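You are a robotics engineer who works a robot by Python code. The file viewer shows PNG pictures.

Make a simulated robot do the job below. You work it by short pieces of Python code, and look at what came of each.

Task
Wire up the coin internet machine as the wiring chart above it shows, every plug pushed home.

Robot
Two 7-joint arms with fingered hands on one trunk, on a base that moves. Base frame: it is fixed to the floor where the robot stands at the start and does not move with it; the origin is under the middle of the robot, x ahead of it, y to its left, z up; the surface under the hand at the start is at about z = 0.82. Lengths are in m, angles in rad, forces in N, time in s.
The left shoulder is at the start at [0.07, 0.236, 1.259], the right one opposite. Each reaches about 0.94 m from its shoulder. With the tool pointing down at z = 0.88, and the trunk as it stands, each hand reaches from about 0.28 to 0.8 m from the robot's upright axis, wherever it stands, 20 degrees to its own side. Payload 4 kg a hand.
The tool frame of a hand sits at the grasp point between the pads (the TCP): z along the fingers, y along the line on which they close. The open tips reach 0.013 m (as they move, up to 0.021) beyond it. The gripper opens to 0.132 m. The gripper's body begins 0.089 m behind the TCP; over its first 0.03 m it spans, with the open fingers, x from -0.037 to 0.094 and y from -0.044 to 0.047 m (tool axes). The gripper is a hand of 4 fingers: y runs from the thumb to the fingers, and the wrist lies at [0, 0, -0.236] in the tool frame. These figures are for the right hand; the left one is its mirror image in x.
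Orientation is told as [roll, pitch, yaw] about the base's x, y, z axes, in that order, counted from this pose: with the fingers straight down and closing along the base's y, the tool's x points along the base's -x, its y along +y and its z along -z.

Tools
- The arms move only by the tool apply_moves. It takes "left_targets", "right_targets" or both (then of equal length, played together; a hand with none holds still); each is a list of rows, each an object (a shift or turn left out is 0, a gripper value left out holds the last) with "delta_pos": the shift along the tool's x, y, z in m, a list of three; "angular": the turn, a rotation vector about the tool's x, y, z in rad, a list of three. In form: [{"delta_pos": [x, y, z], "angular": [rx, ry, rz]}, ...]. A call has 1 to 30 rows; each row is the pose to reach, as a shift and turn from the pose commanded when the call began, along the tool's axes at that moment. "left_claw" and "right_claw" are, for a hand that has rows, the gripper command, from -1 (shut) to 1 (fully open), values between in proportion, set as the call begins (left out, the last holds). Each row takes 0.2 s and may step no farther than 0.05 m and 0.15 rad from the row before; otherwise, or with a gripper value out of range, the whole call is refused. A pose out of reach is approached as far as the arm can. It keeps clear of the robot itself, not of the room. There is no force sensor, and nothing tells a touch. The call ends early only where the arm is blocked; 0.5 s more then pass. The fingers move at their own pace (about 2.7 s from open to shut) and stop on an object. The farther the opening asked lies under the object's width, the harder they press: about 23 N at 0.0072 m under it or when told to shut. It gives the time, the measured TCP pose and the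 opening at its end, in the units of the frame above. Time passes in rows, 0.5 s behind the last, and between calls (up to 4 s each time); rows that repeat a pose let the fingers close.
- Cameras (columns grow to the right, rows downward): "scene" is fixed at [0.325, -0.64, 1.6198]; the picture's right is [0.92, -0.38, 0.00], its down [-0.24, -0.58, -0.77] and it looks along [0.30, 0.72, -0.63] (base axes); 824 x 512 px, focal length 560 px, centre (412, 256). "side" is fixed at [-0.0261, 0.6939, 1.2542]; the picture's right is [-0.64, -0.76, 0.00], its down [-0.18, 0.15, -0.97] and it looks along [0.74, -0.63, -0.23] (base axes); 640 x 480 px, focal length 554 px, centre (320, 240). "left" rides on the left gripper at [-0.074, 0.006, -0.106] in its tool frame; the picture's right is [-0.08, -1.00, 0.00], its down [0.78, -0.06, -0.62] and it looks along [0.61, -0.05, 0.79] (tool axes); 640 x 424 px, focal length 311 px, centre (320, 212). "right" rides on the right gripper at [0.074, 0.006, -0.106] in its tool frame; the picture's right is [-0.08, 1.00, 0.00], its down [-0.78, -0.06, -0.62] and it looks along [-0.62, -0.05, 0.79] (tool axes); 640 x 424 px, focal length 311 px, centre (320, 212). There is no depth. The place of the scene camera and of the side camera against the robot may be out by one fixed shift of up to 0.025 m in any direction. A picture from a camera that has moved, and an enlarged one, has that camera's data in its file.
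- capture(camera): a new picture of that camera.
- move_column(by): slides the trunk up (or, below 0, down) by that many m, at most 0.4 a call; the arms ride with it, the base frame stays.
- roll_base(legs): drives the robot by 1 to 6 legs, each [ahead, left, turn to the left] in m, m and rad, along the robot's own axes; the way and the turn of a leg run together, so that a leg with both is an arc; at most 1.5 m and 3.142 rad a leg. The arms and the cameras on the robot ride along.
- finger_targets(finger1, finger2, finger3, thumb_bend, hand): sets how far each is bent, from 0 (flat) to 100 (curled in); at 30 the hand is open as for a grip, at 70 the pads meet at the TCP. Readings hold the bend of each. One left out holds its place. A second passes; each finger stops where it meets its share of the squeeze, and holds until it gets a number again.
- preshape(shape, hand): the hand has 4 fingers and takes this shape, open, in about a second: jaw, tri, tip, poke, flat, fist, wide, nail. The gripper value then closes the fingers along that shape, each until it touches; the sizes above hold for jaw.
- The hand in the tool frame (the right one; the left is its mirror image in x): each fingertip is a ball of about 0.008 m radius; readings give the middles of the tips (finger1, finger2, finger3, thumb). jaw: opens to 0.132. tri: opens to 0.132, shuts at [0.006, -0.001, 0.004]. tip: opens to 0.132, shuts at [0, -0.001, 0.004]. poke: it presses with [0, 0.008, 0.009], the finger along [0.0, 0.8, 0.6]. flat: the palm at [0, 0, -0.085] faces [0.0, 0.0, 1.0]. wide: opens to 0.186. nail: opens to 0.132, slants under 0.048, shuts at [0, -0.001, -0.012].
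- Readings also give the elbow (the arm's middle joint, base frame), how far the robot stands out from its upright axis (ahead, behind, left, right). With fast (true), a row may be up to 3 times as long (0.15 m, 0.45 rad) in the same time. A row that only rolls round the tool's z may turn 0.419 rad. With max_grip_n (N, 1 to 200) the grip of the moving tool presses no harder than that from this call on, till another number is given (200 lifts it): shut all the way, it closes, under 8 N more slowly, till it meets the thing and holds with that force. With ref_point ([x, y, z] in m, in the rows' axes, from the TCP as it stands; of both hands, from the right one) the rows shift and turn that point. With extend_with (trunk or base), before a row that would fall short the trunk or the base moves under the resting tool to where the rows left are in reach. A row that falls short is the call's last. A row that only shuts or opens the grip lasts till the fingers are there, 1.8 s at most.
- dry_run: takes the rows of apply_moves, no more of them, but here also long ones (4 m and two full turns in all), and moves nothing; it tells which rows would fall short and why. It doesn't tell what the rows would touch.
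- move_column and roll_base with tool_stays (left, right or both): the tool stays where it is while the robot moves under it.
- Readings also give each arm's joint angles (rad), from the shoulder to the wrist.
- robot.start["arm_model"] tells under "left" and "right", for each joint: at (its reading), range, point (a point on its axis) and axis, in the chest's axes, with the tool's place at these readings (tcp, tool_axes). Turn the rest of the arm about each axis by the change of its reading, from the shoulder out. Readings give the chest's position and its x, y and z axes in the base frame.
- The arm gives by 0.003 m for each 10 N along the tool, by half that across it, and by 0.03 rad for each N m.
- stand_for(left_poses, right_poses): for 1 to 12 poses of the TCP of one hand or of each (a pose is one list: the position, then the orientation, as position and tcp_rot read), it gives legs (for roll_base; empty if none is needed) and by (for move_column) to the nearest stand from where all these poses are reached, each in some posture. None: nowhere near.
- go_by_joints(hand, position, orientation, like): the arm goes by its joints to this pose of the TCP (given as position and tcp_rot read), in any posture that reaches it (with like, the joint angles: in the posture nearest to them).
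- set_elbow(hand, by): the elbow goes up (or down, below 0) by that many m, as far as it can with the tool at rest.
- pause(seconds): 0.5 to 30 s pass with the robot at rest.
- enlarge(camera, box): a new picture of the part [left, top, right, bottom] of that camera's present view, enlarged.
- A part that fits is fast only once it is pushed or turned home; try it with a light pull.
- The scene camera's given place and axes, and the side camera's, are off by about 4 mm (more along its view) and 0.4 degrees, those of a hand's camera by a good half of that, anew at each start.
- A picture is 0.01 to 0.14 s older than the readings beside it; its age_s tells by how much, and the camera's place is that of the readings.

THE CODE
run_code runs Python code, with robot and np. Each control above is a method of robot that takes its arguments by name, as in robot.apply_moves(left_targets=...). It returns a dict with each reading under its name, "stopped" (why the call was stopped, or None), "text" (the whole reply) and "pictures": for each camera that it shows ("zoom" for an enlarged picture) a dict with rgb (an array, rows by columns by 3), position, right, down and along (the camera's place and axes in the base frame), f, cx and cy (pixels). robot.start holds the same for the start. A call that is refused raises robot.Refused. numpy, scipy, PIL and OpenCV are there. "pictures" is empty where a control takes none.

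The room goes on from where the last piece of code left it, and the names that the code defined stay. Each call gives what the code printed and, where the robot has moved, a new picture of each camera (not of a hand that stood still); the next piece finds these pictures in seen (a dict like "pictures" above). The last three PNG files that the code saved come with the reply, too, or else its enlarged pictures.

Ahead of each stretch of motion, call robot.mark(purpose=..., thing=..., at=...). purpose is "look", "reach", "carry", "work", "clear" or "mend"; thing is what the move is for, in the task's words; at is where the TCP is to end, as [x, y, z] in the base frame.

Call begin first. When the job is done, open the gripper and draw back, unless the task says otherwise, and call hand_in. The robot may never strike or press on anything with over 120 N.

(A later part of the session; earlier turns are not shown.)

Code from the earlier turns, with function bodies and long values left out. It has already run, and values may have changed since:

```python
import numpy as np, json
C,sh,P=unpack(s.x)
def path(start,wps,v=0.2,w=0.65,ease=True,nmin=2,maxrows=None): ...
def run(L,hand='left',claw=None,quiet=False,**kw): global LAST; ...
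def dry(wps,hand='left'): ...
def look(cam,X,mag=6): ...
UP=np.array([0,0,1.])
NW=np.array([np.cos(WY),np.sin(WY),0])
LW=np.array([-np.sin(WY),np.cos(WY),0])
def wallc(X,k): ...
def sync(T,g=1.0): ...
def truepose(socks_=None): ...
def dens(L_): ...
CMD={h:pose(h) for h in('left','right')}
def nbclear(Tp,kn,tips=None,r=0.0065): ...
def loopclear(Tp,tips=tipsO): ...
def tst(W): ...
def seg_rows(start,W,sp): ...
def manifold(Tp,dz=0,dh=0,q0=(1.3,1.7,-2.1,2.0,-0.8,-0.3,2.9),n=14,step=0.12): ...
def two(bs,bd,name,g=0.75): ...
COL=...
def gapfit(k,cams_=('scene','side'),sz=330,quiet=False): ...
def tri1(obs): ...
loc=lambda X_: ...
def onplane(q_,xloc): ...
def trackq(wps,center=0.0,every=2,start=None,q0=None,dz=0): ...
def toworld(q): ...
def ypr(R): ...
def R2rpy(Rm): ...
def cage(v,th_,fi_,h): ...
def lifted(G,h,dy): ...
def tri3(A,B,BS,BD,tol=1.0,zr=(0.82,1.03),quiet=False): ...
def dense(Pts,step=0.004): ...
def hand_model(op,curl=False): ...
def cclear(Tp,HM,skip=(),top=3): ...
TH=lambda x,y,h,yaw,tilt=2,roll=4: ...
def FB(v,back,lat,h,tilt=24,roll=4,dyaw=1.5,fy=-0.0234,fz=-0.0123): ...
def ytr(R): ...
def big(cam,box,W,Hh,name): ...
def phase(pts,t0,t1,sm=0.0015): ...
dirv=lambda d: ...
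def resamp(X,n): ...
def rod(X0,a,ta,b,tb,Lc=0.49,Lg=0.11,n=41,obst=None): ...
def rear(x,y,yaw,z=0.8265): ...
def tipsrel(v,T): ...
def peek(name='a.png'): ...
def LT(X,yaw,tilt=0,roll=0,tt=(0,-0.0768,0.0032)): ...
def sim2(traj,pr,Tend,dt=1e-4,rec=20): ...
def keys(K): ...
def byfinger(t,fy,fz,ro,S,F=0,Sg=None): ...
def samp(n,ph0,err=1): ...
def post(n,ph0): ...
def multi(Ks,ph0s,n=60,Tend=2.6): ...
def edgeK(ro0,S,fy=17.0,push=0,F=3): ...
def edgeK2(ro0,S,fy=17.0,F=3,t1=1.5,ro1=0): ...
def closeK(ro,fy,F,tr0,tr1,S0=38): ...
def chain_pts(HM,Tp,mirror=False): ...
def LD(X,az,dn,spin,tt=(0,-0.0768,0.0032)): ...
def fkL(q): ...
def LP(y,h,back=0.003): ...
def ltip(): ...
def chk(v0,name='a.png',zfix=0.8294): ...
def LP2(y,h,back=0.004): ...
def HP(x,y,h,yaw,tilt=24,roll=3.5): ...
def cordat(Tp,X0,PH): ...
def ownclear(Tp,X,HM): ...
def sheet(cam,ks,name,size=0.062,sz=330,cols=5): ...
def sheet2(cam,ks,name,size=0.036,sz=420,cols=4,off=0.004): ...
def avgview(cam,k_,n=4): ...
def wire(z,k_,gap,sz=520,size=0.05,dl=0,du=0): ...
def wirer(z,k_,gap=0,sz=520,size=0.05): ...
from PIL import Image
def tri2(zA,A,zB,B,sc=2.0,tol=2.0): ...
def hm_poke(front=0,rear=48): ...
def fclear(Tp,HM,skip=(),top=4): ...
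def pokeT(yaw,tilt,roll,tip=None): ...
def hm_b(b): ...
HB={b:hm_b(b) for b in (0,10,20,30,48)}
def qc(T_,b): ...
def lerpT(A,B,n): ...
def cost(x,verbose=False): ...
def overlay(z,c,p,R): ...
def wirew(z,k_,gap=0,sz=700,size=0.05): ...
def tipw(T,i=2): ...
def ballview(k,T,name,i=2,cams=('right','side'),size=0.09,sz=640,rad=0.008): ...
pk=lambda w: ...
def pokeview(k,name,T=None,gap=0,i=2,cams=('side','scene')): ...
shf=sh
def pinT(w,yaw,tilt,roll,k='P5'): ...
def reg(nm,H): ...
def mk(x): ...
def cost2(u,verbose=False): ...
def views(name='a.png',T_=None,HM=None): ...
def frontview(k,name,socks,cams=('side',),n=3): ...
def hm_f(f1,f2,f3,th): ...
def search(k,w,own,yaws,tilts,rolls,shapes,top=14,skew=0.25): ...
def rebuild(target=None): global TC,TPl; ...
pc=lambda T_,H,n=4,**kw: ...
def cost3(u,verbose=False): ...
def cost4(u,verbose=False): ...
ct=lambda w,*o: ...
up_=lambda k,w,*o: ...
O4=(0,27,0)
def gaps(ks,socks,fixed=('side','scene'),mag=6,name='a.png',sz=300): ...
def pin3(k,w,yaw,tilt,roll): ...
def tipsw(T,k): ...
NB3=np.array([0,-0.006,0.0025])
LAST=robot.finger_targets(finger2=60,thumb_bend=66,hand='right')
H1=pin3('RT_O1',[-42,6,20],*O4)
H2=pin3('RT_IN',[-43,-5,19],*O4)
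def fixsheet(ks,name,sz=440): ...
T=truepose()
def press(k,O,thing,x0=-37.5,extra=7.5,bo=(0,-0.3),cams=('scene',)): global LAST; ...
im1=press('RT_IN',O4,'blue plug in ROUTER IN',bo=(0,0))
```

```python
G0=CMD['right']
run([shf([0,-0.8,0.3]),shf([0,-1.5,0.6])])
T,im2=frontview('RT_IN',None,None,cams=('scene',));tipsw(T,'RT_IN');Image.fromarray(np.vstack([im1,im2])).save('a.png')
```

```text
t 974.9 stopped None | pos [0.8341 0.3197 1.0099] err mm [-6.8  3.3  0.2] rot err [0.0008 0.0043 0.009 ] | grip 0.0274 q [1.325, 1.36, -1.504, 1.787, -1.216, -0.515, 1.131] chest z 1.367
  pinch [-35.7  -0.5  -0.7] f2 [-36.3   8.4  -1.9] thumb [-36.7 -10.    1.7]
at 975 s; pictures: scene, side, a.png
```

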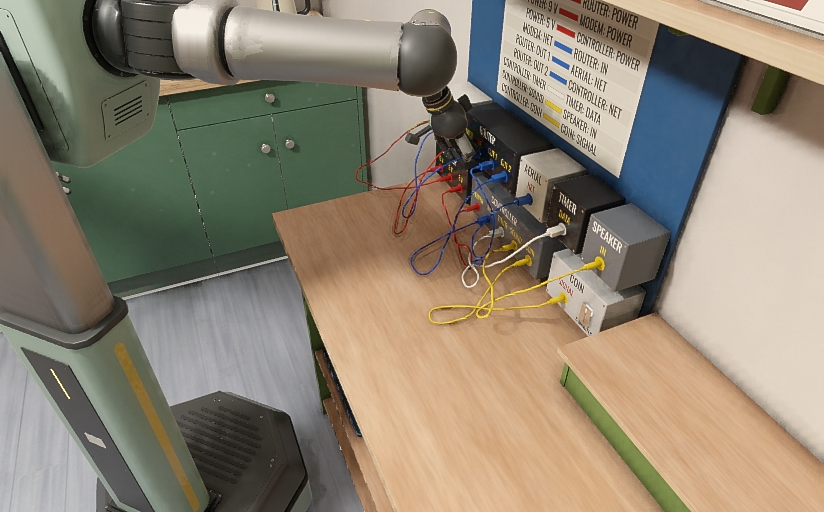

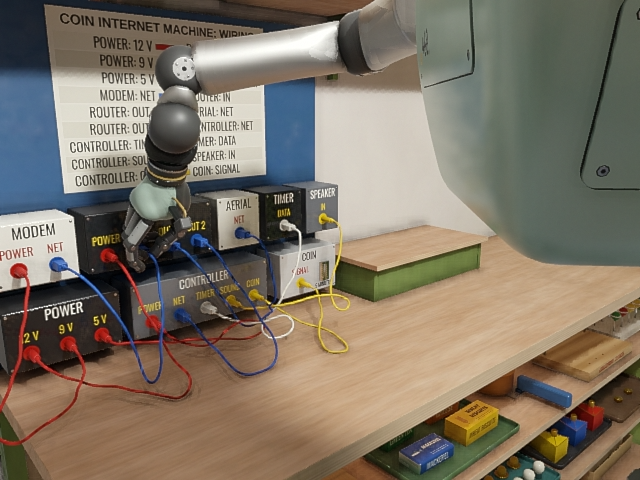

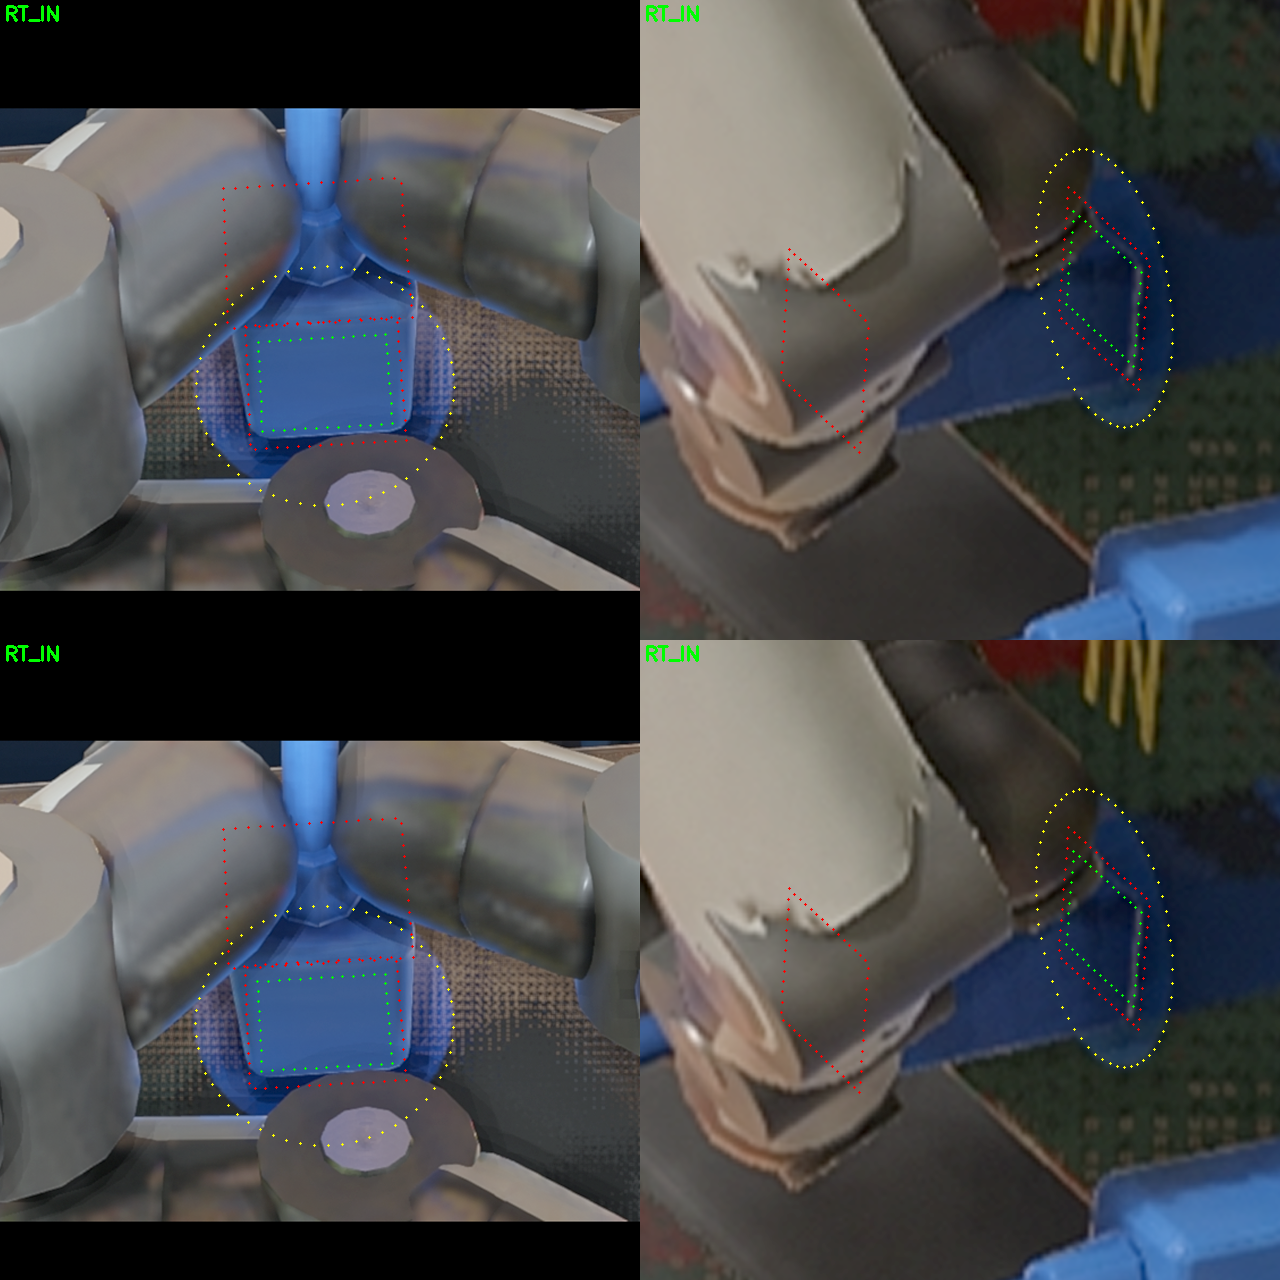

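```python
reg('p',hm_f(56,60,84,66))
O5=(-5,37,22);F5=pin3('C_P',[-37,-0.8,0.2],*O5)
print(pc(F5,HB['p'],6))
for o in [(-5,37,18),(-5,37,22),(-8,40,24),(0,37,20)]:
    print(o,pc(pin3('C_P',[-36,-0.5,0],*o),hm_f(56,66,84,70),5))
H3=pin3('RT_IN',[-48,-6,19],*O4);H4=pin3('RT_O1',[-100,8,12],0,28,2);H5=pin3('C_P',[-112,-30,62],-3,32,12);H6=pin3('C_P',[-58,-10,22],*O5)
W_=[H3,H4,H5,H6,F5]
L=path(CMD['right'],W_,v=0.1,w=0.5)
for T_ in L[::2]+L[-1:]: print(np.round(T_[0],3),pc(T_,HB['p'],3))
trackq(W_,every=3);print(dry(W_)[:60])
```

```text
[(-3.7, 'thumb', 'B3low'), (2.6, 'f2', 'plC_P'), (6.5, 'rear', 'R5'), (7.1, 'f2', 'R5'), (7.4, 'thumb', 'plC_N'), (7.4, 'thumb', 'plC_P')]
(-5, 37, 18) [(-6.2, 'f2', 'plC_P'), (-2.8, 'f2', 'R5'), (0.5, 'thumb', 'plC_P'), (2.0, 'thumb', 'B3low'), (4.2, 'thumb', 'R5')]
(-5, 37, 22) [(-6.2, 'f2', 'plC_P'), (-2.7, 'f2', 'R5'), (-0.7, 'thumb', 'B3low'), (0.5, 'thumb', 'plC_P'), (4.1, 'thumb', 'R5')]
(-8, 40, 24) [(-6.6, 'f2', 'plC_P'), (-2.8, 'f2', 'R5'), (-0.9, 'thumb', 'B3low'), (0.8, 'thumb', 'plC_P'), (3.9, 'thumb', 'R5')]
(0, 37, 20) [(-5.6, 'f2', 'plC_P'), (-2.7, 'f2', 'R5'), (-0.9, 'thumb', 'B3low'), (-0.0, 'thumb', 'plC_P'), (4.4, 'thumb', 'R5')]
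[0.837 0.316 1.016] [(1.1, 'f2', 'plRT_IN'), (6.3, 'f2', 'B1'), (6.7, 'thumb', 'plRT_O1')]
[0.813 0.307 1.028] [(11.1, 'rear', 'B1'), (12.5, 'f2', 'B1'), (17.9, 'thumb', 'B2')]
[0.78  0.276 1.024] [(30.2, 'rear', 'B1'), (30.6, 'f2', 'B1'), (33.5, 'thumb', 'B2')]
[0.767 0.271 1.01 ] [(33.7, 'f2', 'B1'), (35.1, 'rear', 'B1'), (39.1, 'thumb', 'B3up')]
[0.761 0.272 0.966] [(24.4, 'f2', 'B1'), (24.7, 'thumb', 'B3up'), (26.7, 'rear', 'B1')]
[0.76  0.275 0.93 ] [(20.8, 'thumb', 'B3up'), (22.9, 'rear', 'B1'), (25.0, 'f2', 'B1')]
[0.789 0.287 0.909] [(14.3, 'rear', 'B1'), (17.1, 'f2', 'B1'), (21.2, 'thumb', 'B3up')]
[0.82  0.299 0.886] [(3.1, 'thumb', 'B3low'), (7.4, 'rear', 'R5'), (12.6, 'thumb', 'R5')]
[0.833 0.305 0.872] [(-3.7, 'thumb', 'B3low'), (2.6, 'f2', 'plC_P'), (6.5, 'rear', 'R5')]
[0.833 0.305 0.872] [(-3.7, 'thumb', 'B3low'), (2.6, 'f2', 'plC_P'), (6.5, 'rear', 'R5')]
0 [0.833 0.315 1.021] [ 1.34  1.35 -1.49  1.8  -1.27 -0.52  1.16] 0.2 0.137
3 [0.768 0.27  1.015] [ 1.28  1.57 -1.53  2.11 -1.14 -0.58  1.24] 0.32 0.168
6 [0.775 0.281 0.917] [ 1.05  1.55 -1.78  2.   -0.31 -0.7   0.99] 0.51 0.199
9 [0.833 0.305 0.872] [ 0.99  1.39 -1.83  1.73 -0.07 -0.6   0.97] 0.74 0.201
every row is in reach
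right fingertips at the last pose, as
at 975 s; pictures: scene, side
```

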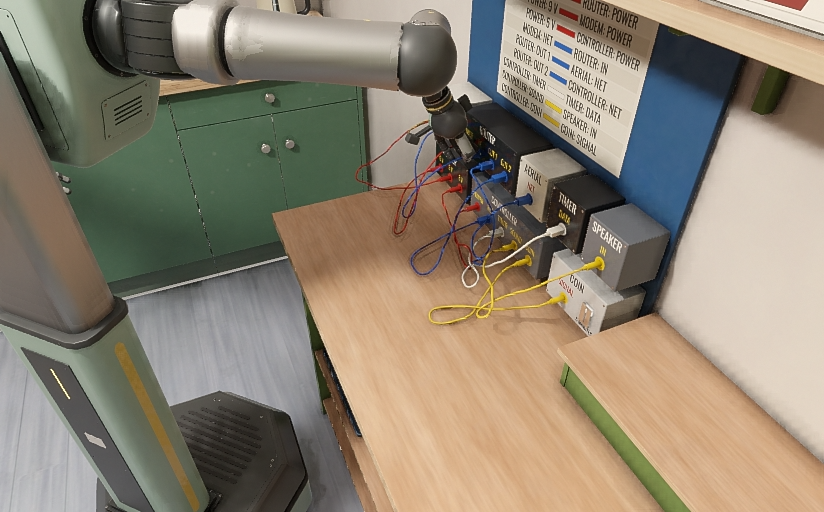

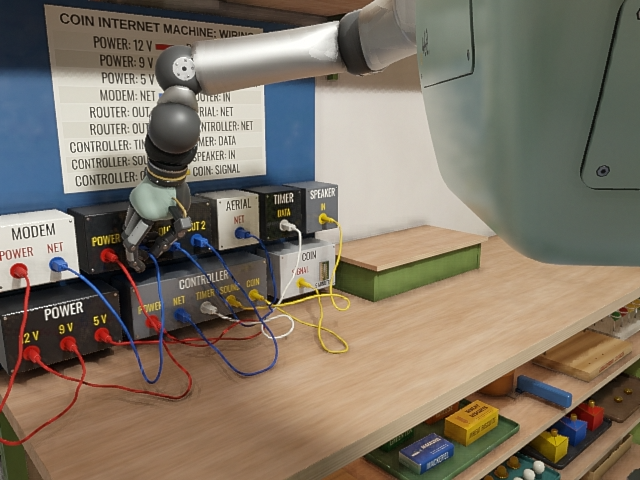

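```python
reg('p',hm_f(56,60,84,67))
for o in [(-5,37,12),(-5,37,15),(-5,37,17),(0,37,13)]:
    print(o,pc(pin3('C_P',[-36,-0.5,0],*o),HB['p'],5,skip={('f2','plC_P'),('thumb','plC_P'),('f2','R5'),('thumb','R5')}))
O5=(-4,37,15);F5=pin3('C_P',[-37,-0.8,0.2],*O5);H5=pin3('C_P',[-112,-30,62],-3,32,9);H6=pin3('C_P',[-58,-9,19],*O5)
G0=CMD['right']
robot.mark(purpose='clear',thing='let go of the blue plug in ROUTER IN',at=H3[0].tolist())
run([shf([-2.8,0.4,0]),shf([-5.6,0.9,0])],quiet=True)
LAST=robot.finger_targets(finger2=60,thumb_bend=67,hand='right')
robot.mark(purpose='reach',thing='red plug in CONTROLLER POWER, to press it fully home',at=F5[0].tolist())
L=path(CMD['right'],[H3,H4,H5,H6],v=0.1,w=0.5);print([round(qc(T_,'p')*1e3) for T_ in L])
run(L);print(LAST['right_bend'],LAST['right_fingertips']);views('b.png')
gaps(['C_P'],['C_P','C_N','P5','P9','C_T'],name=None)
```

```text
(-5, 37, 12) [(-2.1, 'palm', 'B1'), (2.9, 'thumb', 'B3low'), (3.6, 'rear', 'R5'), (6.8, 'thumb', 'plC_N'), (11.2, 'front', 'plC_P')]
(-5, 37, 15) [(1.3, 'thumb', 'B3low'), (2.8, 'palm', 'B1'), (4.8, 'rear', 'R5'), (6.6, 'thumb', 'plC_N'), (11.2, 'front', 'plC_P')]
(-5, 37, 17) [(0.1, 'thumb', 'B3low'), (5.5, 'rear', 'R5'), (6.1, 'palm', 'B1'), (6.7, 'thumb', 'plC_N'), (11.3, 'front', 'plC_P')]
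(0, 37, 13) [(1.0, 'thumb', 'B3low'), (2.1, 'rear', 'R5'), (3.5, 'thumb', 'plC_N'), (5.3, 'palm', 'B1'), (10.9, 'front', 'plC_P')]
[4, 12, 11, 19, 33, 37, 32, 27, 24, 23, 22, 18, 15, 12, 7]
t 980.3 stopped None | pos [0.8122 0.2986 0.8934] err mm [-0.2  1.9  1.7] rot err [ 0.0035 -0.0005  0.0015] | grip 0.0362 q [1.131, 1.459, -1.887, 1.874, -0.255, -0.712, 0.977] chest z 1.3626
[56.0, 60.0, 84.0, 67.0] [[0.0238, 0.0316, 0.0047], [-0.0011, 0.0247, 0.005], [-0.0229, -0.0129, -0.0149], [0.0003, -0.0141, 0.0043]]
C_P    [-1.08 -0.27  0.09] yaw 1.6 pitch 1.1 roll 0.0 boot [-35.8  -1.2   0.8]
at 980 s; pictures: scene, right, side, b.png
```

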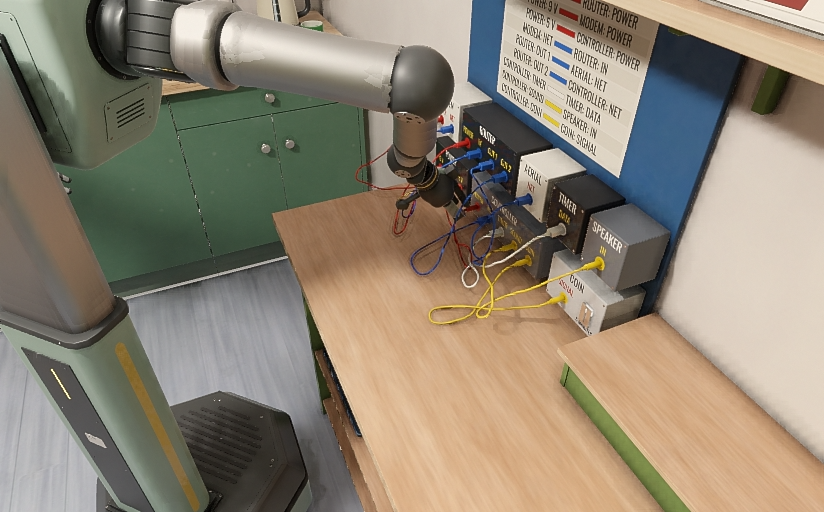

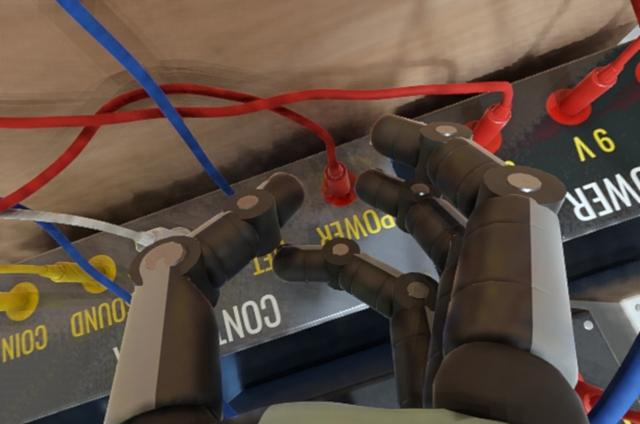

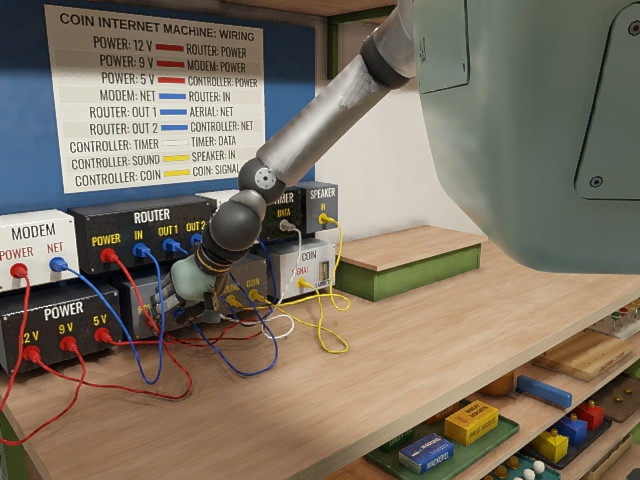

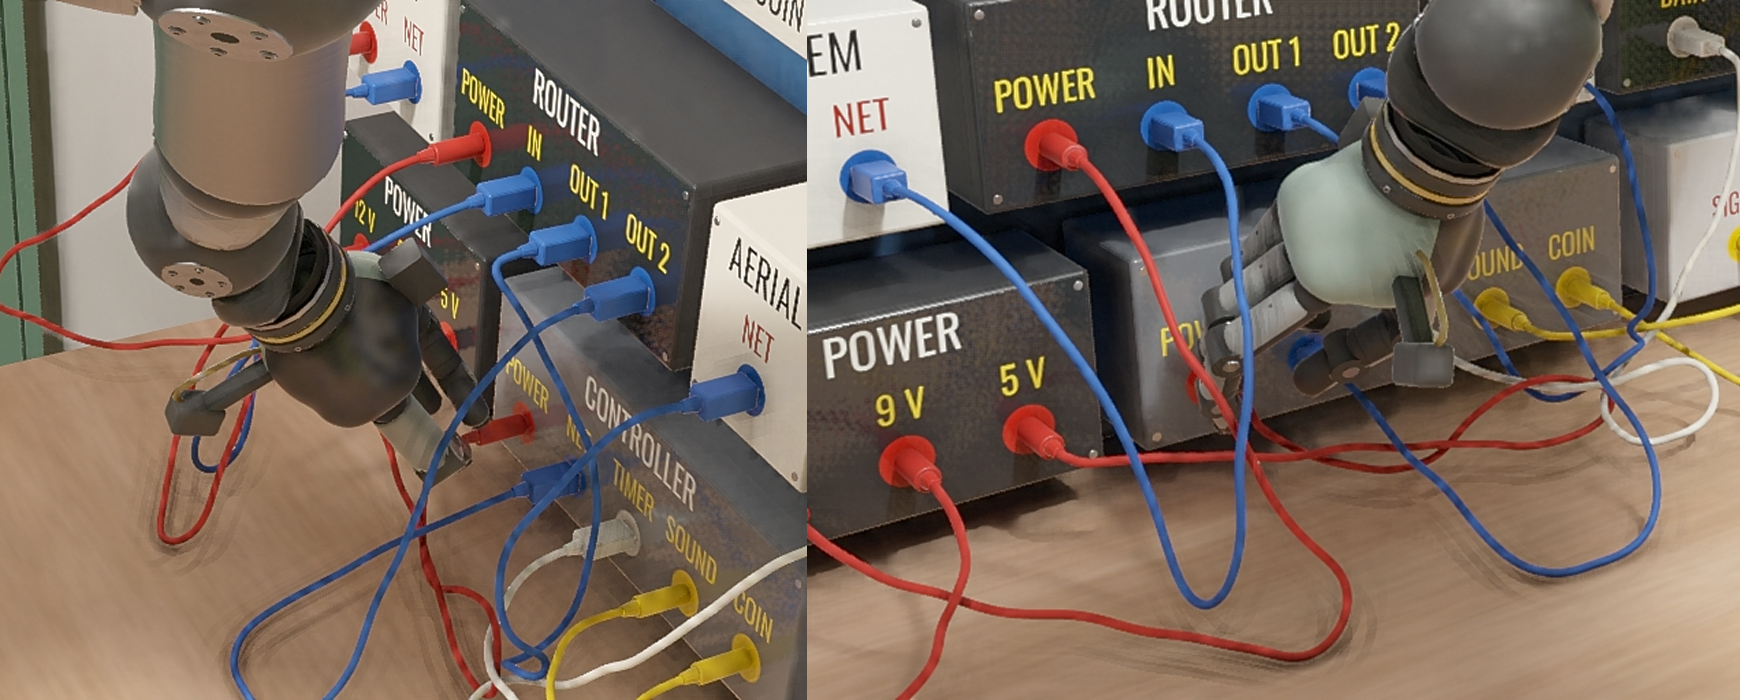

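```python
T=truepose();sync(T,0.6)
run(path(CMD['right'],[pin3('C_P',[-43,-2.5,8],*O5),pin3('C_P',[-36.6,-1.2,0.3],*O5)],v=0.05))
im1=press('C_P',O5,'red plug in CONTROLLER POWER',x0=-36.8,bo=(-1.0,0.3),extra=7.5)
```

```text
t 981.8 stopped None | pos [0.8338 0.3059 0.8724] err mm [ 0.2  1.  -0.6] rot err [ 0.0028 -0.0034 -0.0005] | grip 0.0362 q [1.107, 1.384, -1.885, 1.756, -0.23, -0.665, 0.979] chest z 1.3626
  pinch [-36.1  -1.3  -0.6] f2 [-32.4  16.9   3. ] thumb [-36.6 -20.3  -7.4]
  pinch [-37.5  -1.3  -1.2] f2 [-36.3   9.1   1.1] thumb [-38.8  -8.8  -2. ]
  mid [-37.4   1.   -0.3] -1.0071070537585611 -0.18930425773624437
t 984.2 stopped None | pos [0.8346 0.3066 0.8718] err mm [-6.5  2.5 -1. ] rot err [0.0016 0.002  0.0067] | grip 0.0237 q [1.105, 1.384, -1.881, 1.747, -0.234, -0.649, 0.974] chest z 1.3635
  pinch [-35.9  -1.3  -1.1] f2 [-34.6  10.4   1.2] thumb [-37.4  -7.8  -0.9]
at 984 s; pictures: scene, right, side, a.png
```

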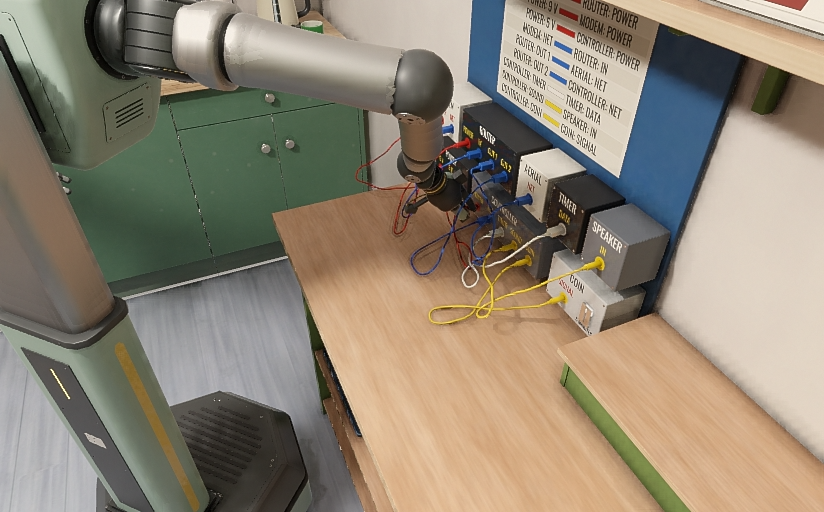

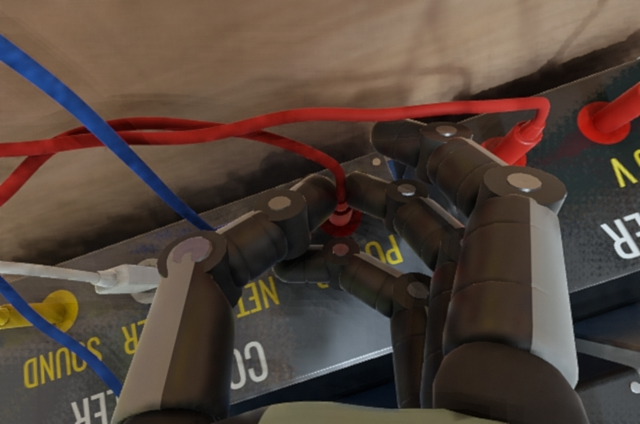

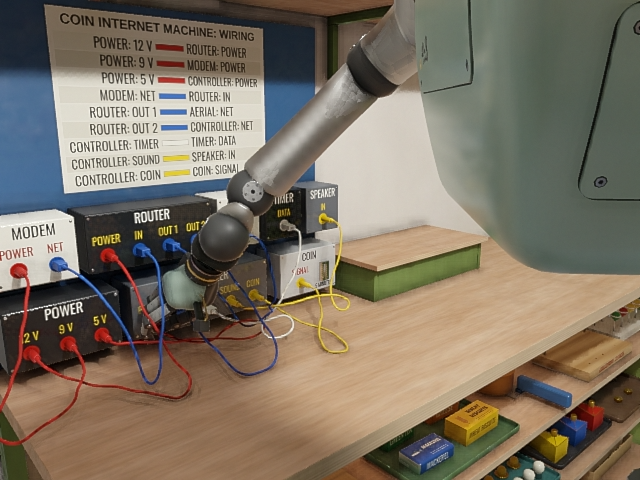

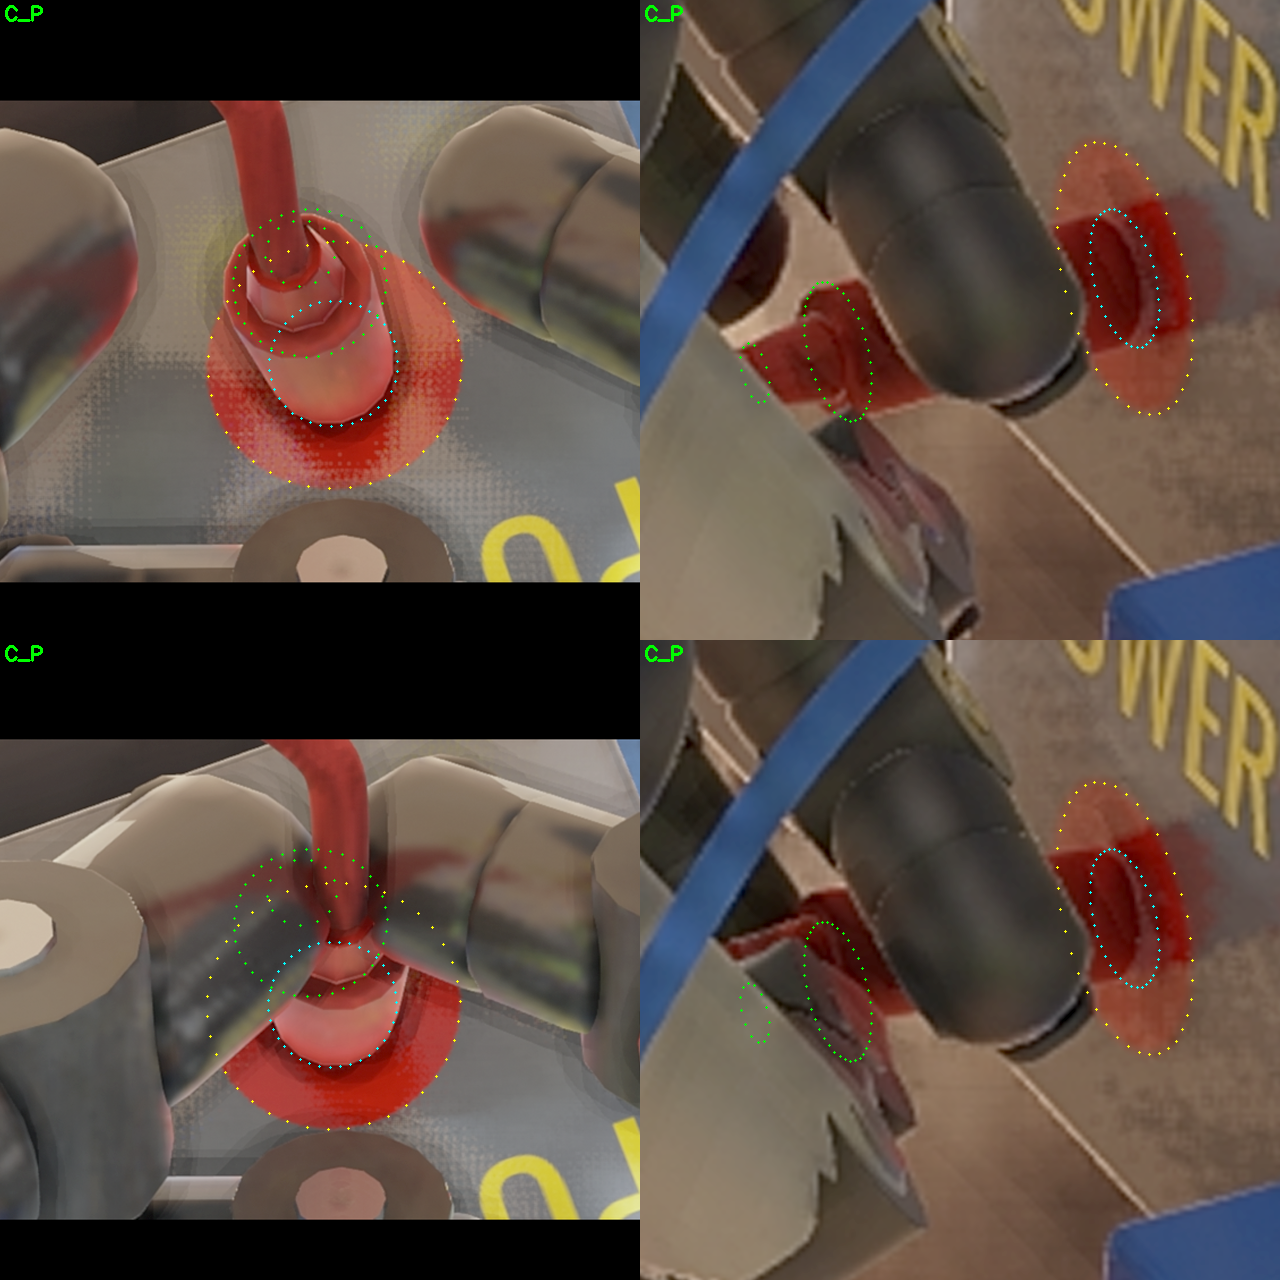

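```python
G0=CMD['right']
run([shf([0.1,-1.4,-0.9]),shf([0.2,-2.7,-1.8]),shf([0.3,-3.3,-2.2])])
T,im2=frontview('C_P',None,None,cams=('scene',));tipsw(T,'C_P');Image.fromarray(np.vstack([im1,im2])).save('a.png')
```

```text
t 985.3 stopped None | pos [0.8362 0.3056 0.8708] err mm [-5.3  4.8  0.2] rot err [0.002  0.004  0.0107] | grip 0.0271 q [1.098, 1.382, -1.883, 1.738, -0.222, -0.641, 0.965] chest z 1.3635
  pinch [-34.   -1.9  -3.4] f2 [-33.2   7.5  -1.4] thumb [-36.1 -10.7  -3.1]
at 986 s; pictures: scene, right, side, a.png
```

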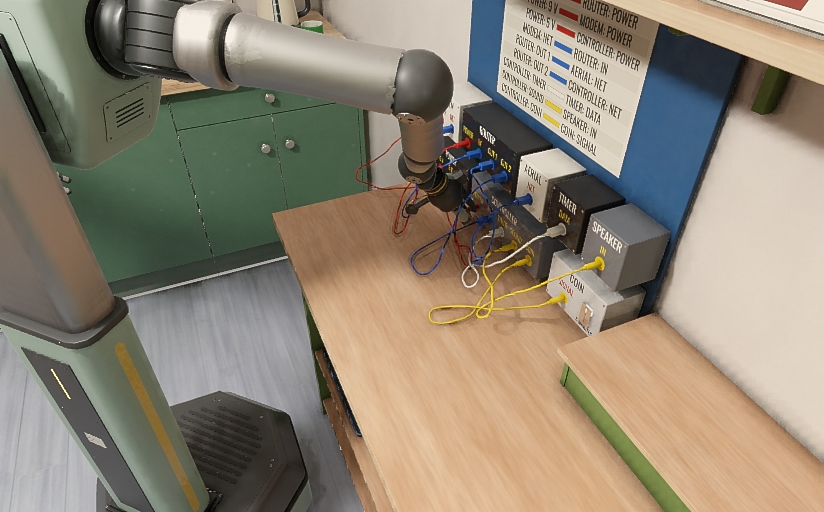

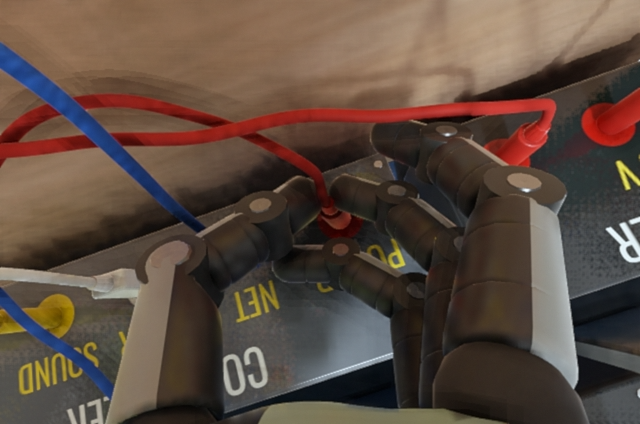

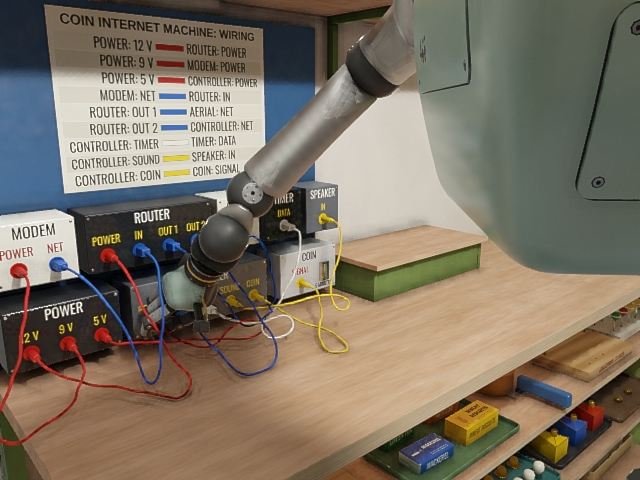

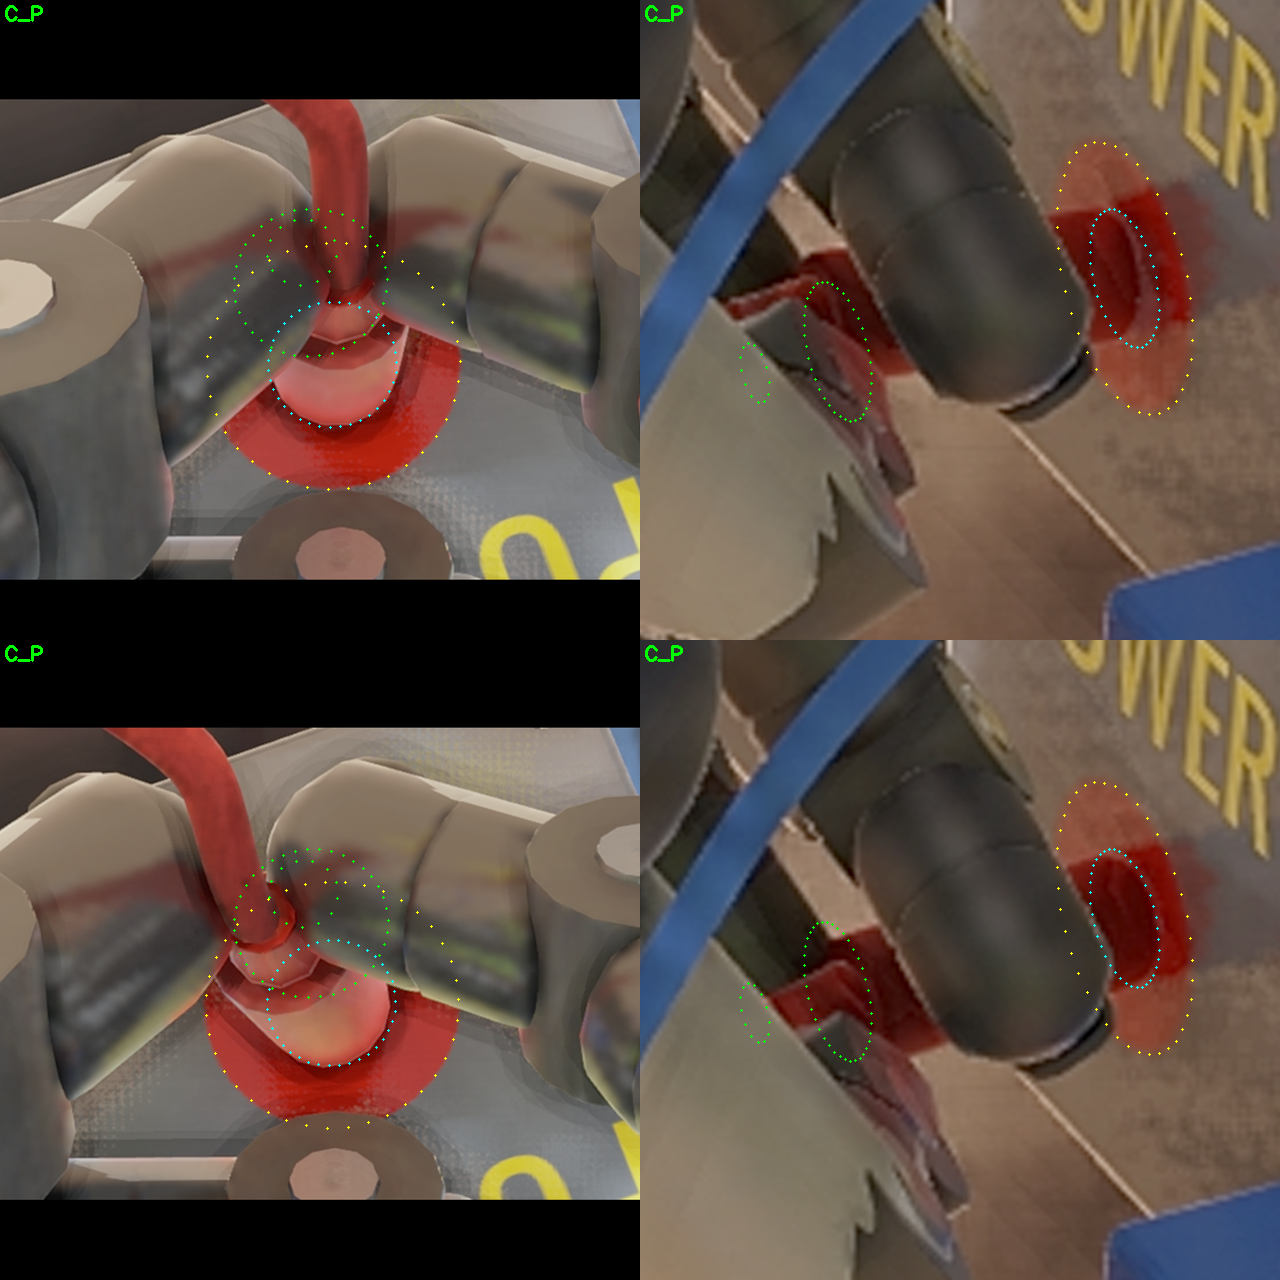

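```python
G0=CMD['right']
robot.mark(purpose='clear',thing='let go of the red plug in CONTROLLER POWER',at=H6[0].tolist())
run([shf([-2.2,1.2,0.2]),shf([-4.3,2.2,0.4])],quiet=True)
LAST=robot.finger_targets(finger2=61,thumb_bend=66,hand='right')
H7=pin3('C_P',[-78,-20,34],-4,36,12)
run(path(CMD['right'],[pin3('C_P',[-43,-2.5,8],*O5),H6,H7],v=0.06));views('b.png')
gaps(['C_P','C_N','P5','C_T'],['C_P','C_N','P5','P9','C_T','C_S'],name='c.png',sz=450)
fixsheet(['P5','C_P','C_N','C_T'],'a.png')
```

```text
t 989.5 stopped None | pos [0.7926 0.286  0.9058] err mm [-0.1  0.8 -1.2] rot err [ 0.003   0.002  -0.0029] | grip 0.0375 q [1.126, 1.504, -1.833, 1.958, -0.386, -0.759, 1.012] chest z 1.3632
C_P    [0.12 0.05 0.03] yaw 1.8 pitch 0.9 roll 0.0 boot [-34.6  -1.    0.6]
C_N    [-0.47  0.2   0.  ] yaw -0.4 pitch -0.9 roll -0.9 boot [-35.7   0.4  -0.5]
P5     [0.45 0.01 0.16] yaw 1.0 pitch -0.5 roll -0.0 boot [-34.2  -0.6  -0.2]
C_T    [-1.61 -0.06 -0.7 ] yaw 0.1 pitch 1.8 roll -4.2 boot [-36.8  -0.1   0.4]
at 989 s; pictures: scene, right, side, b.png, c.png, a.png
```

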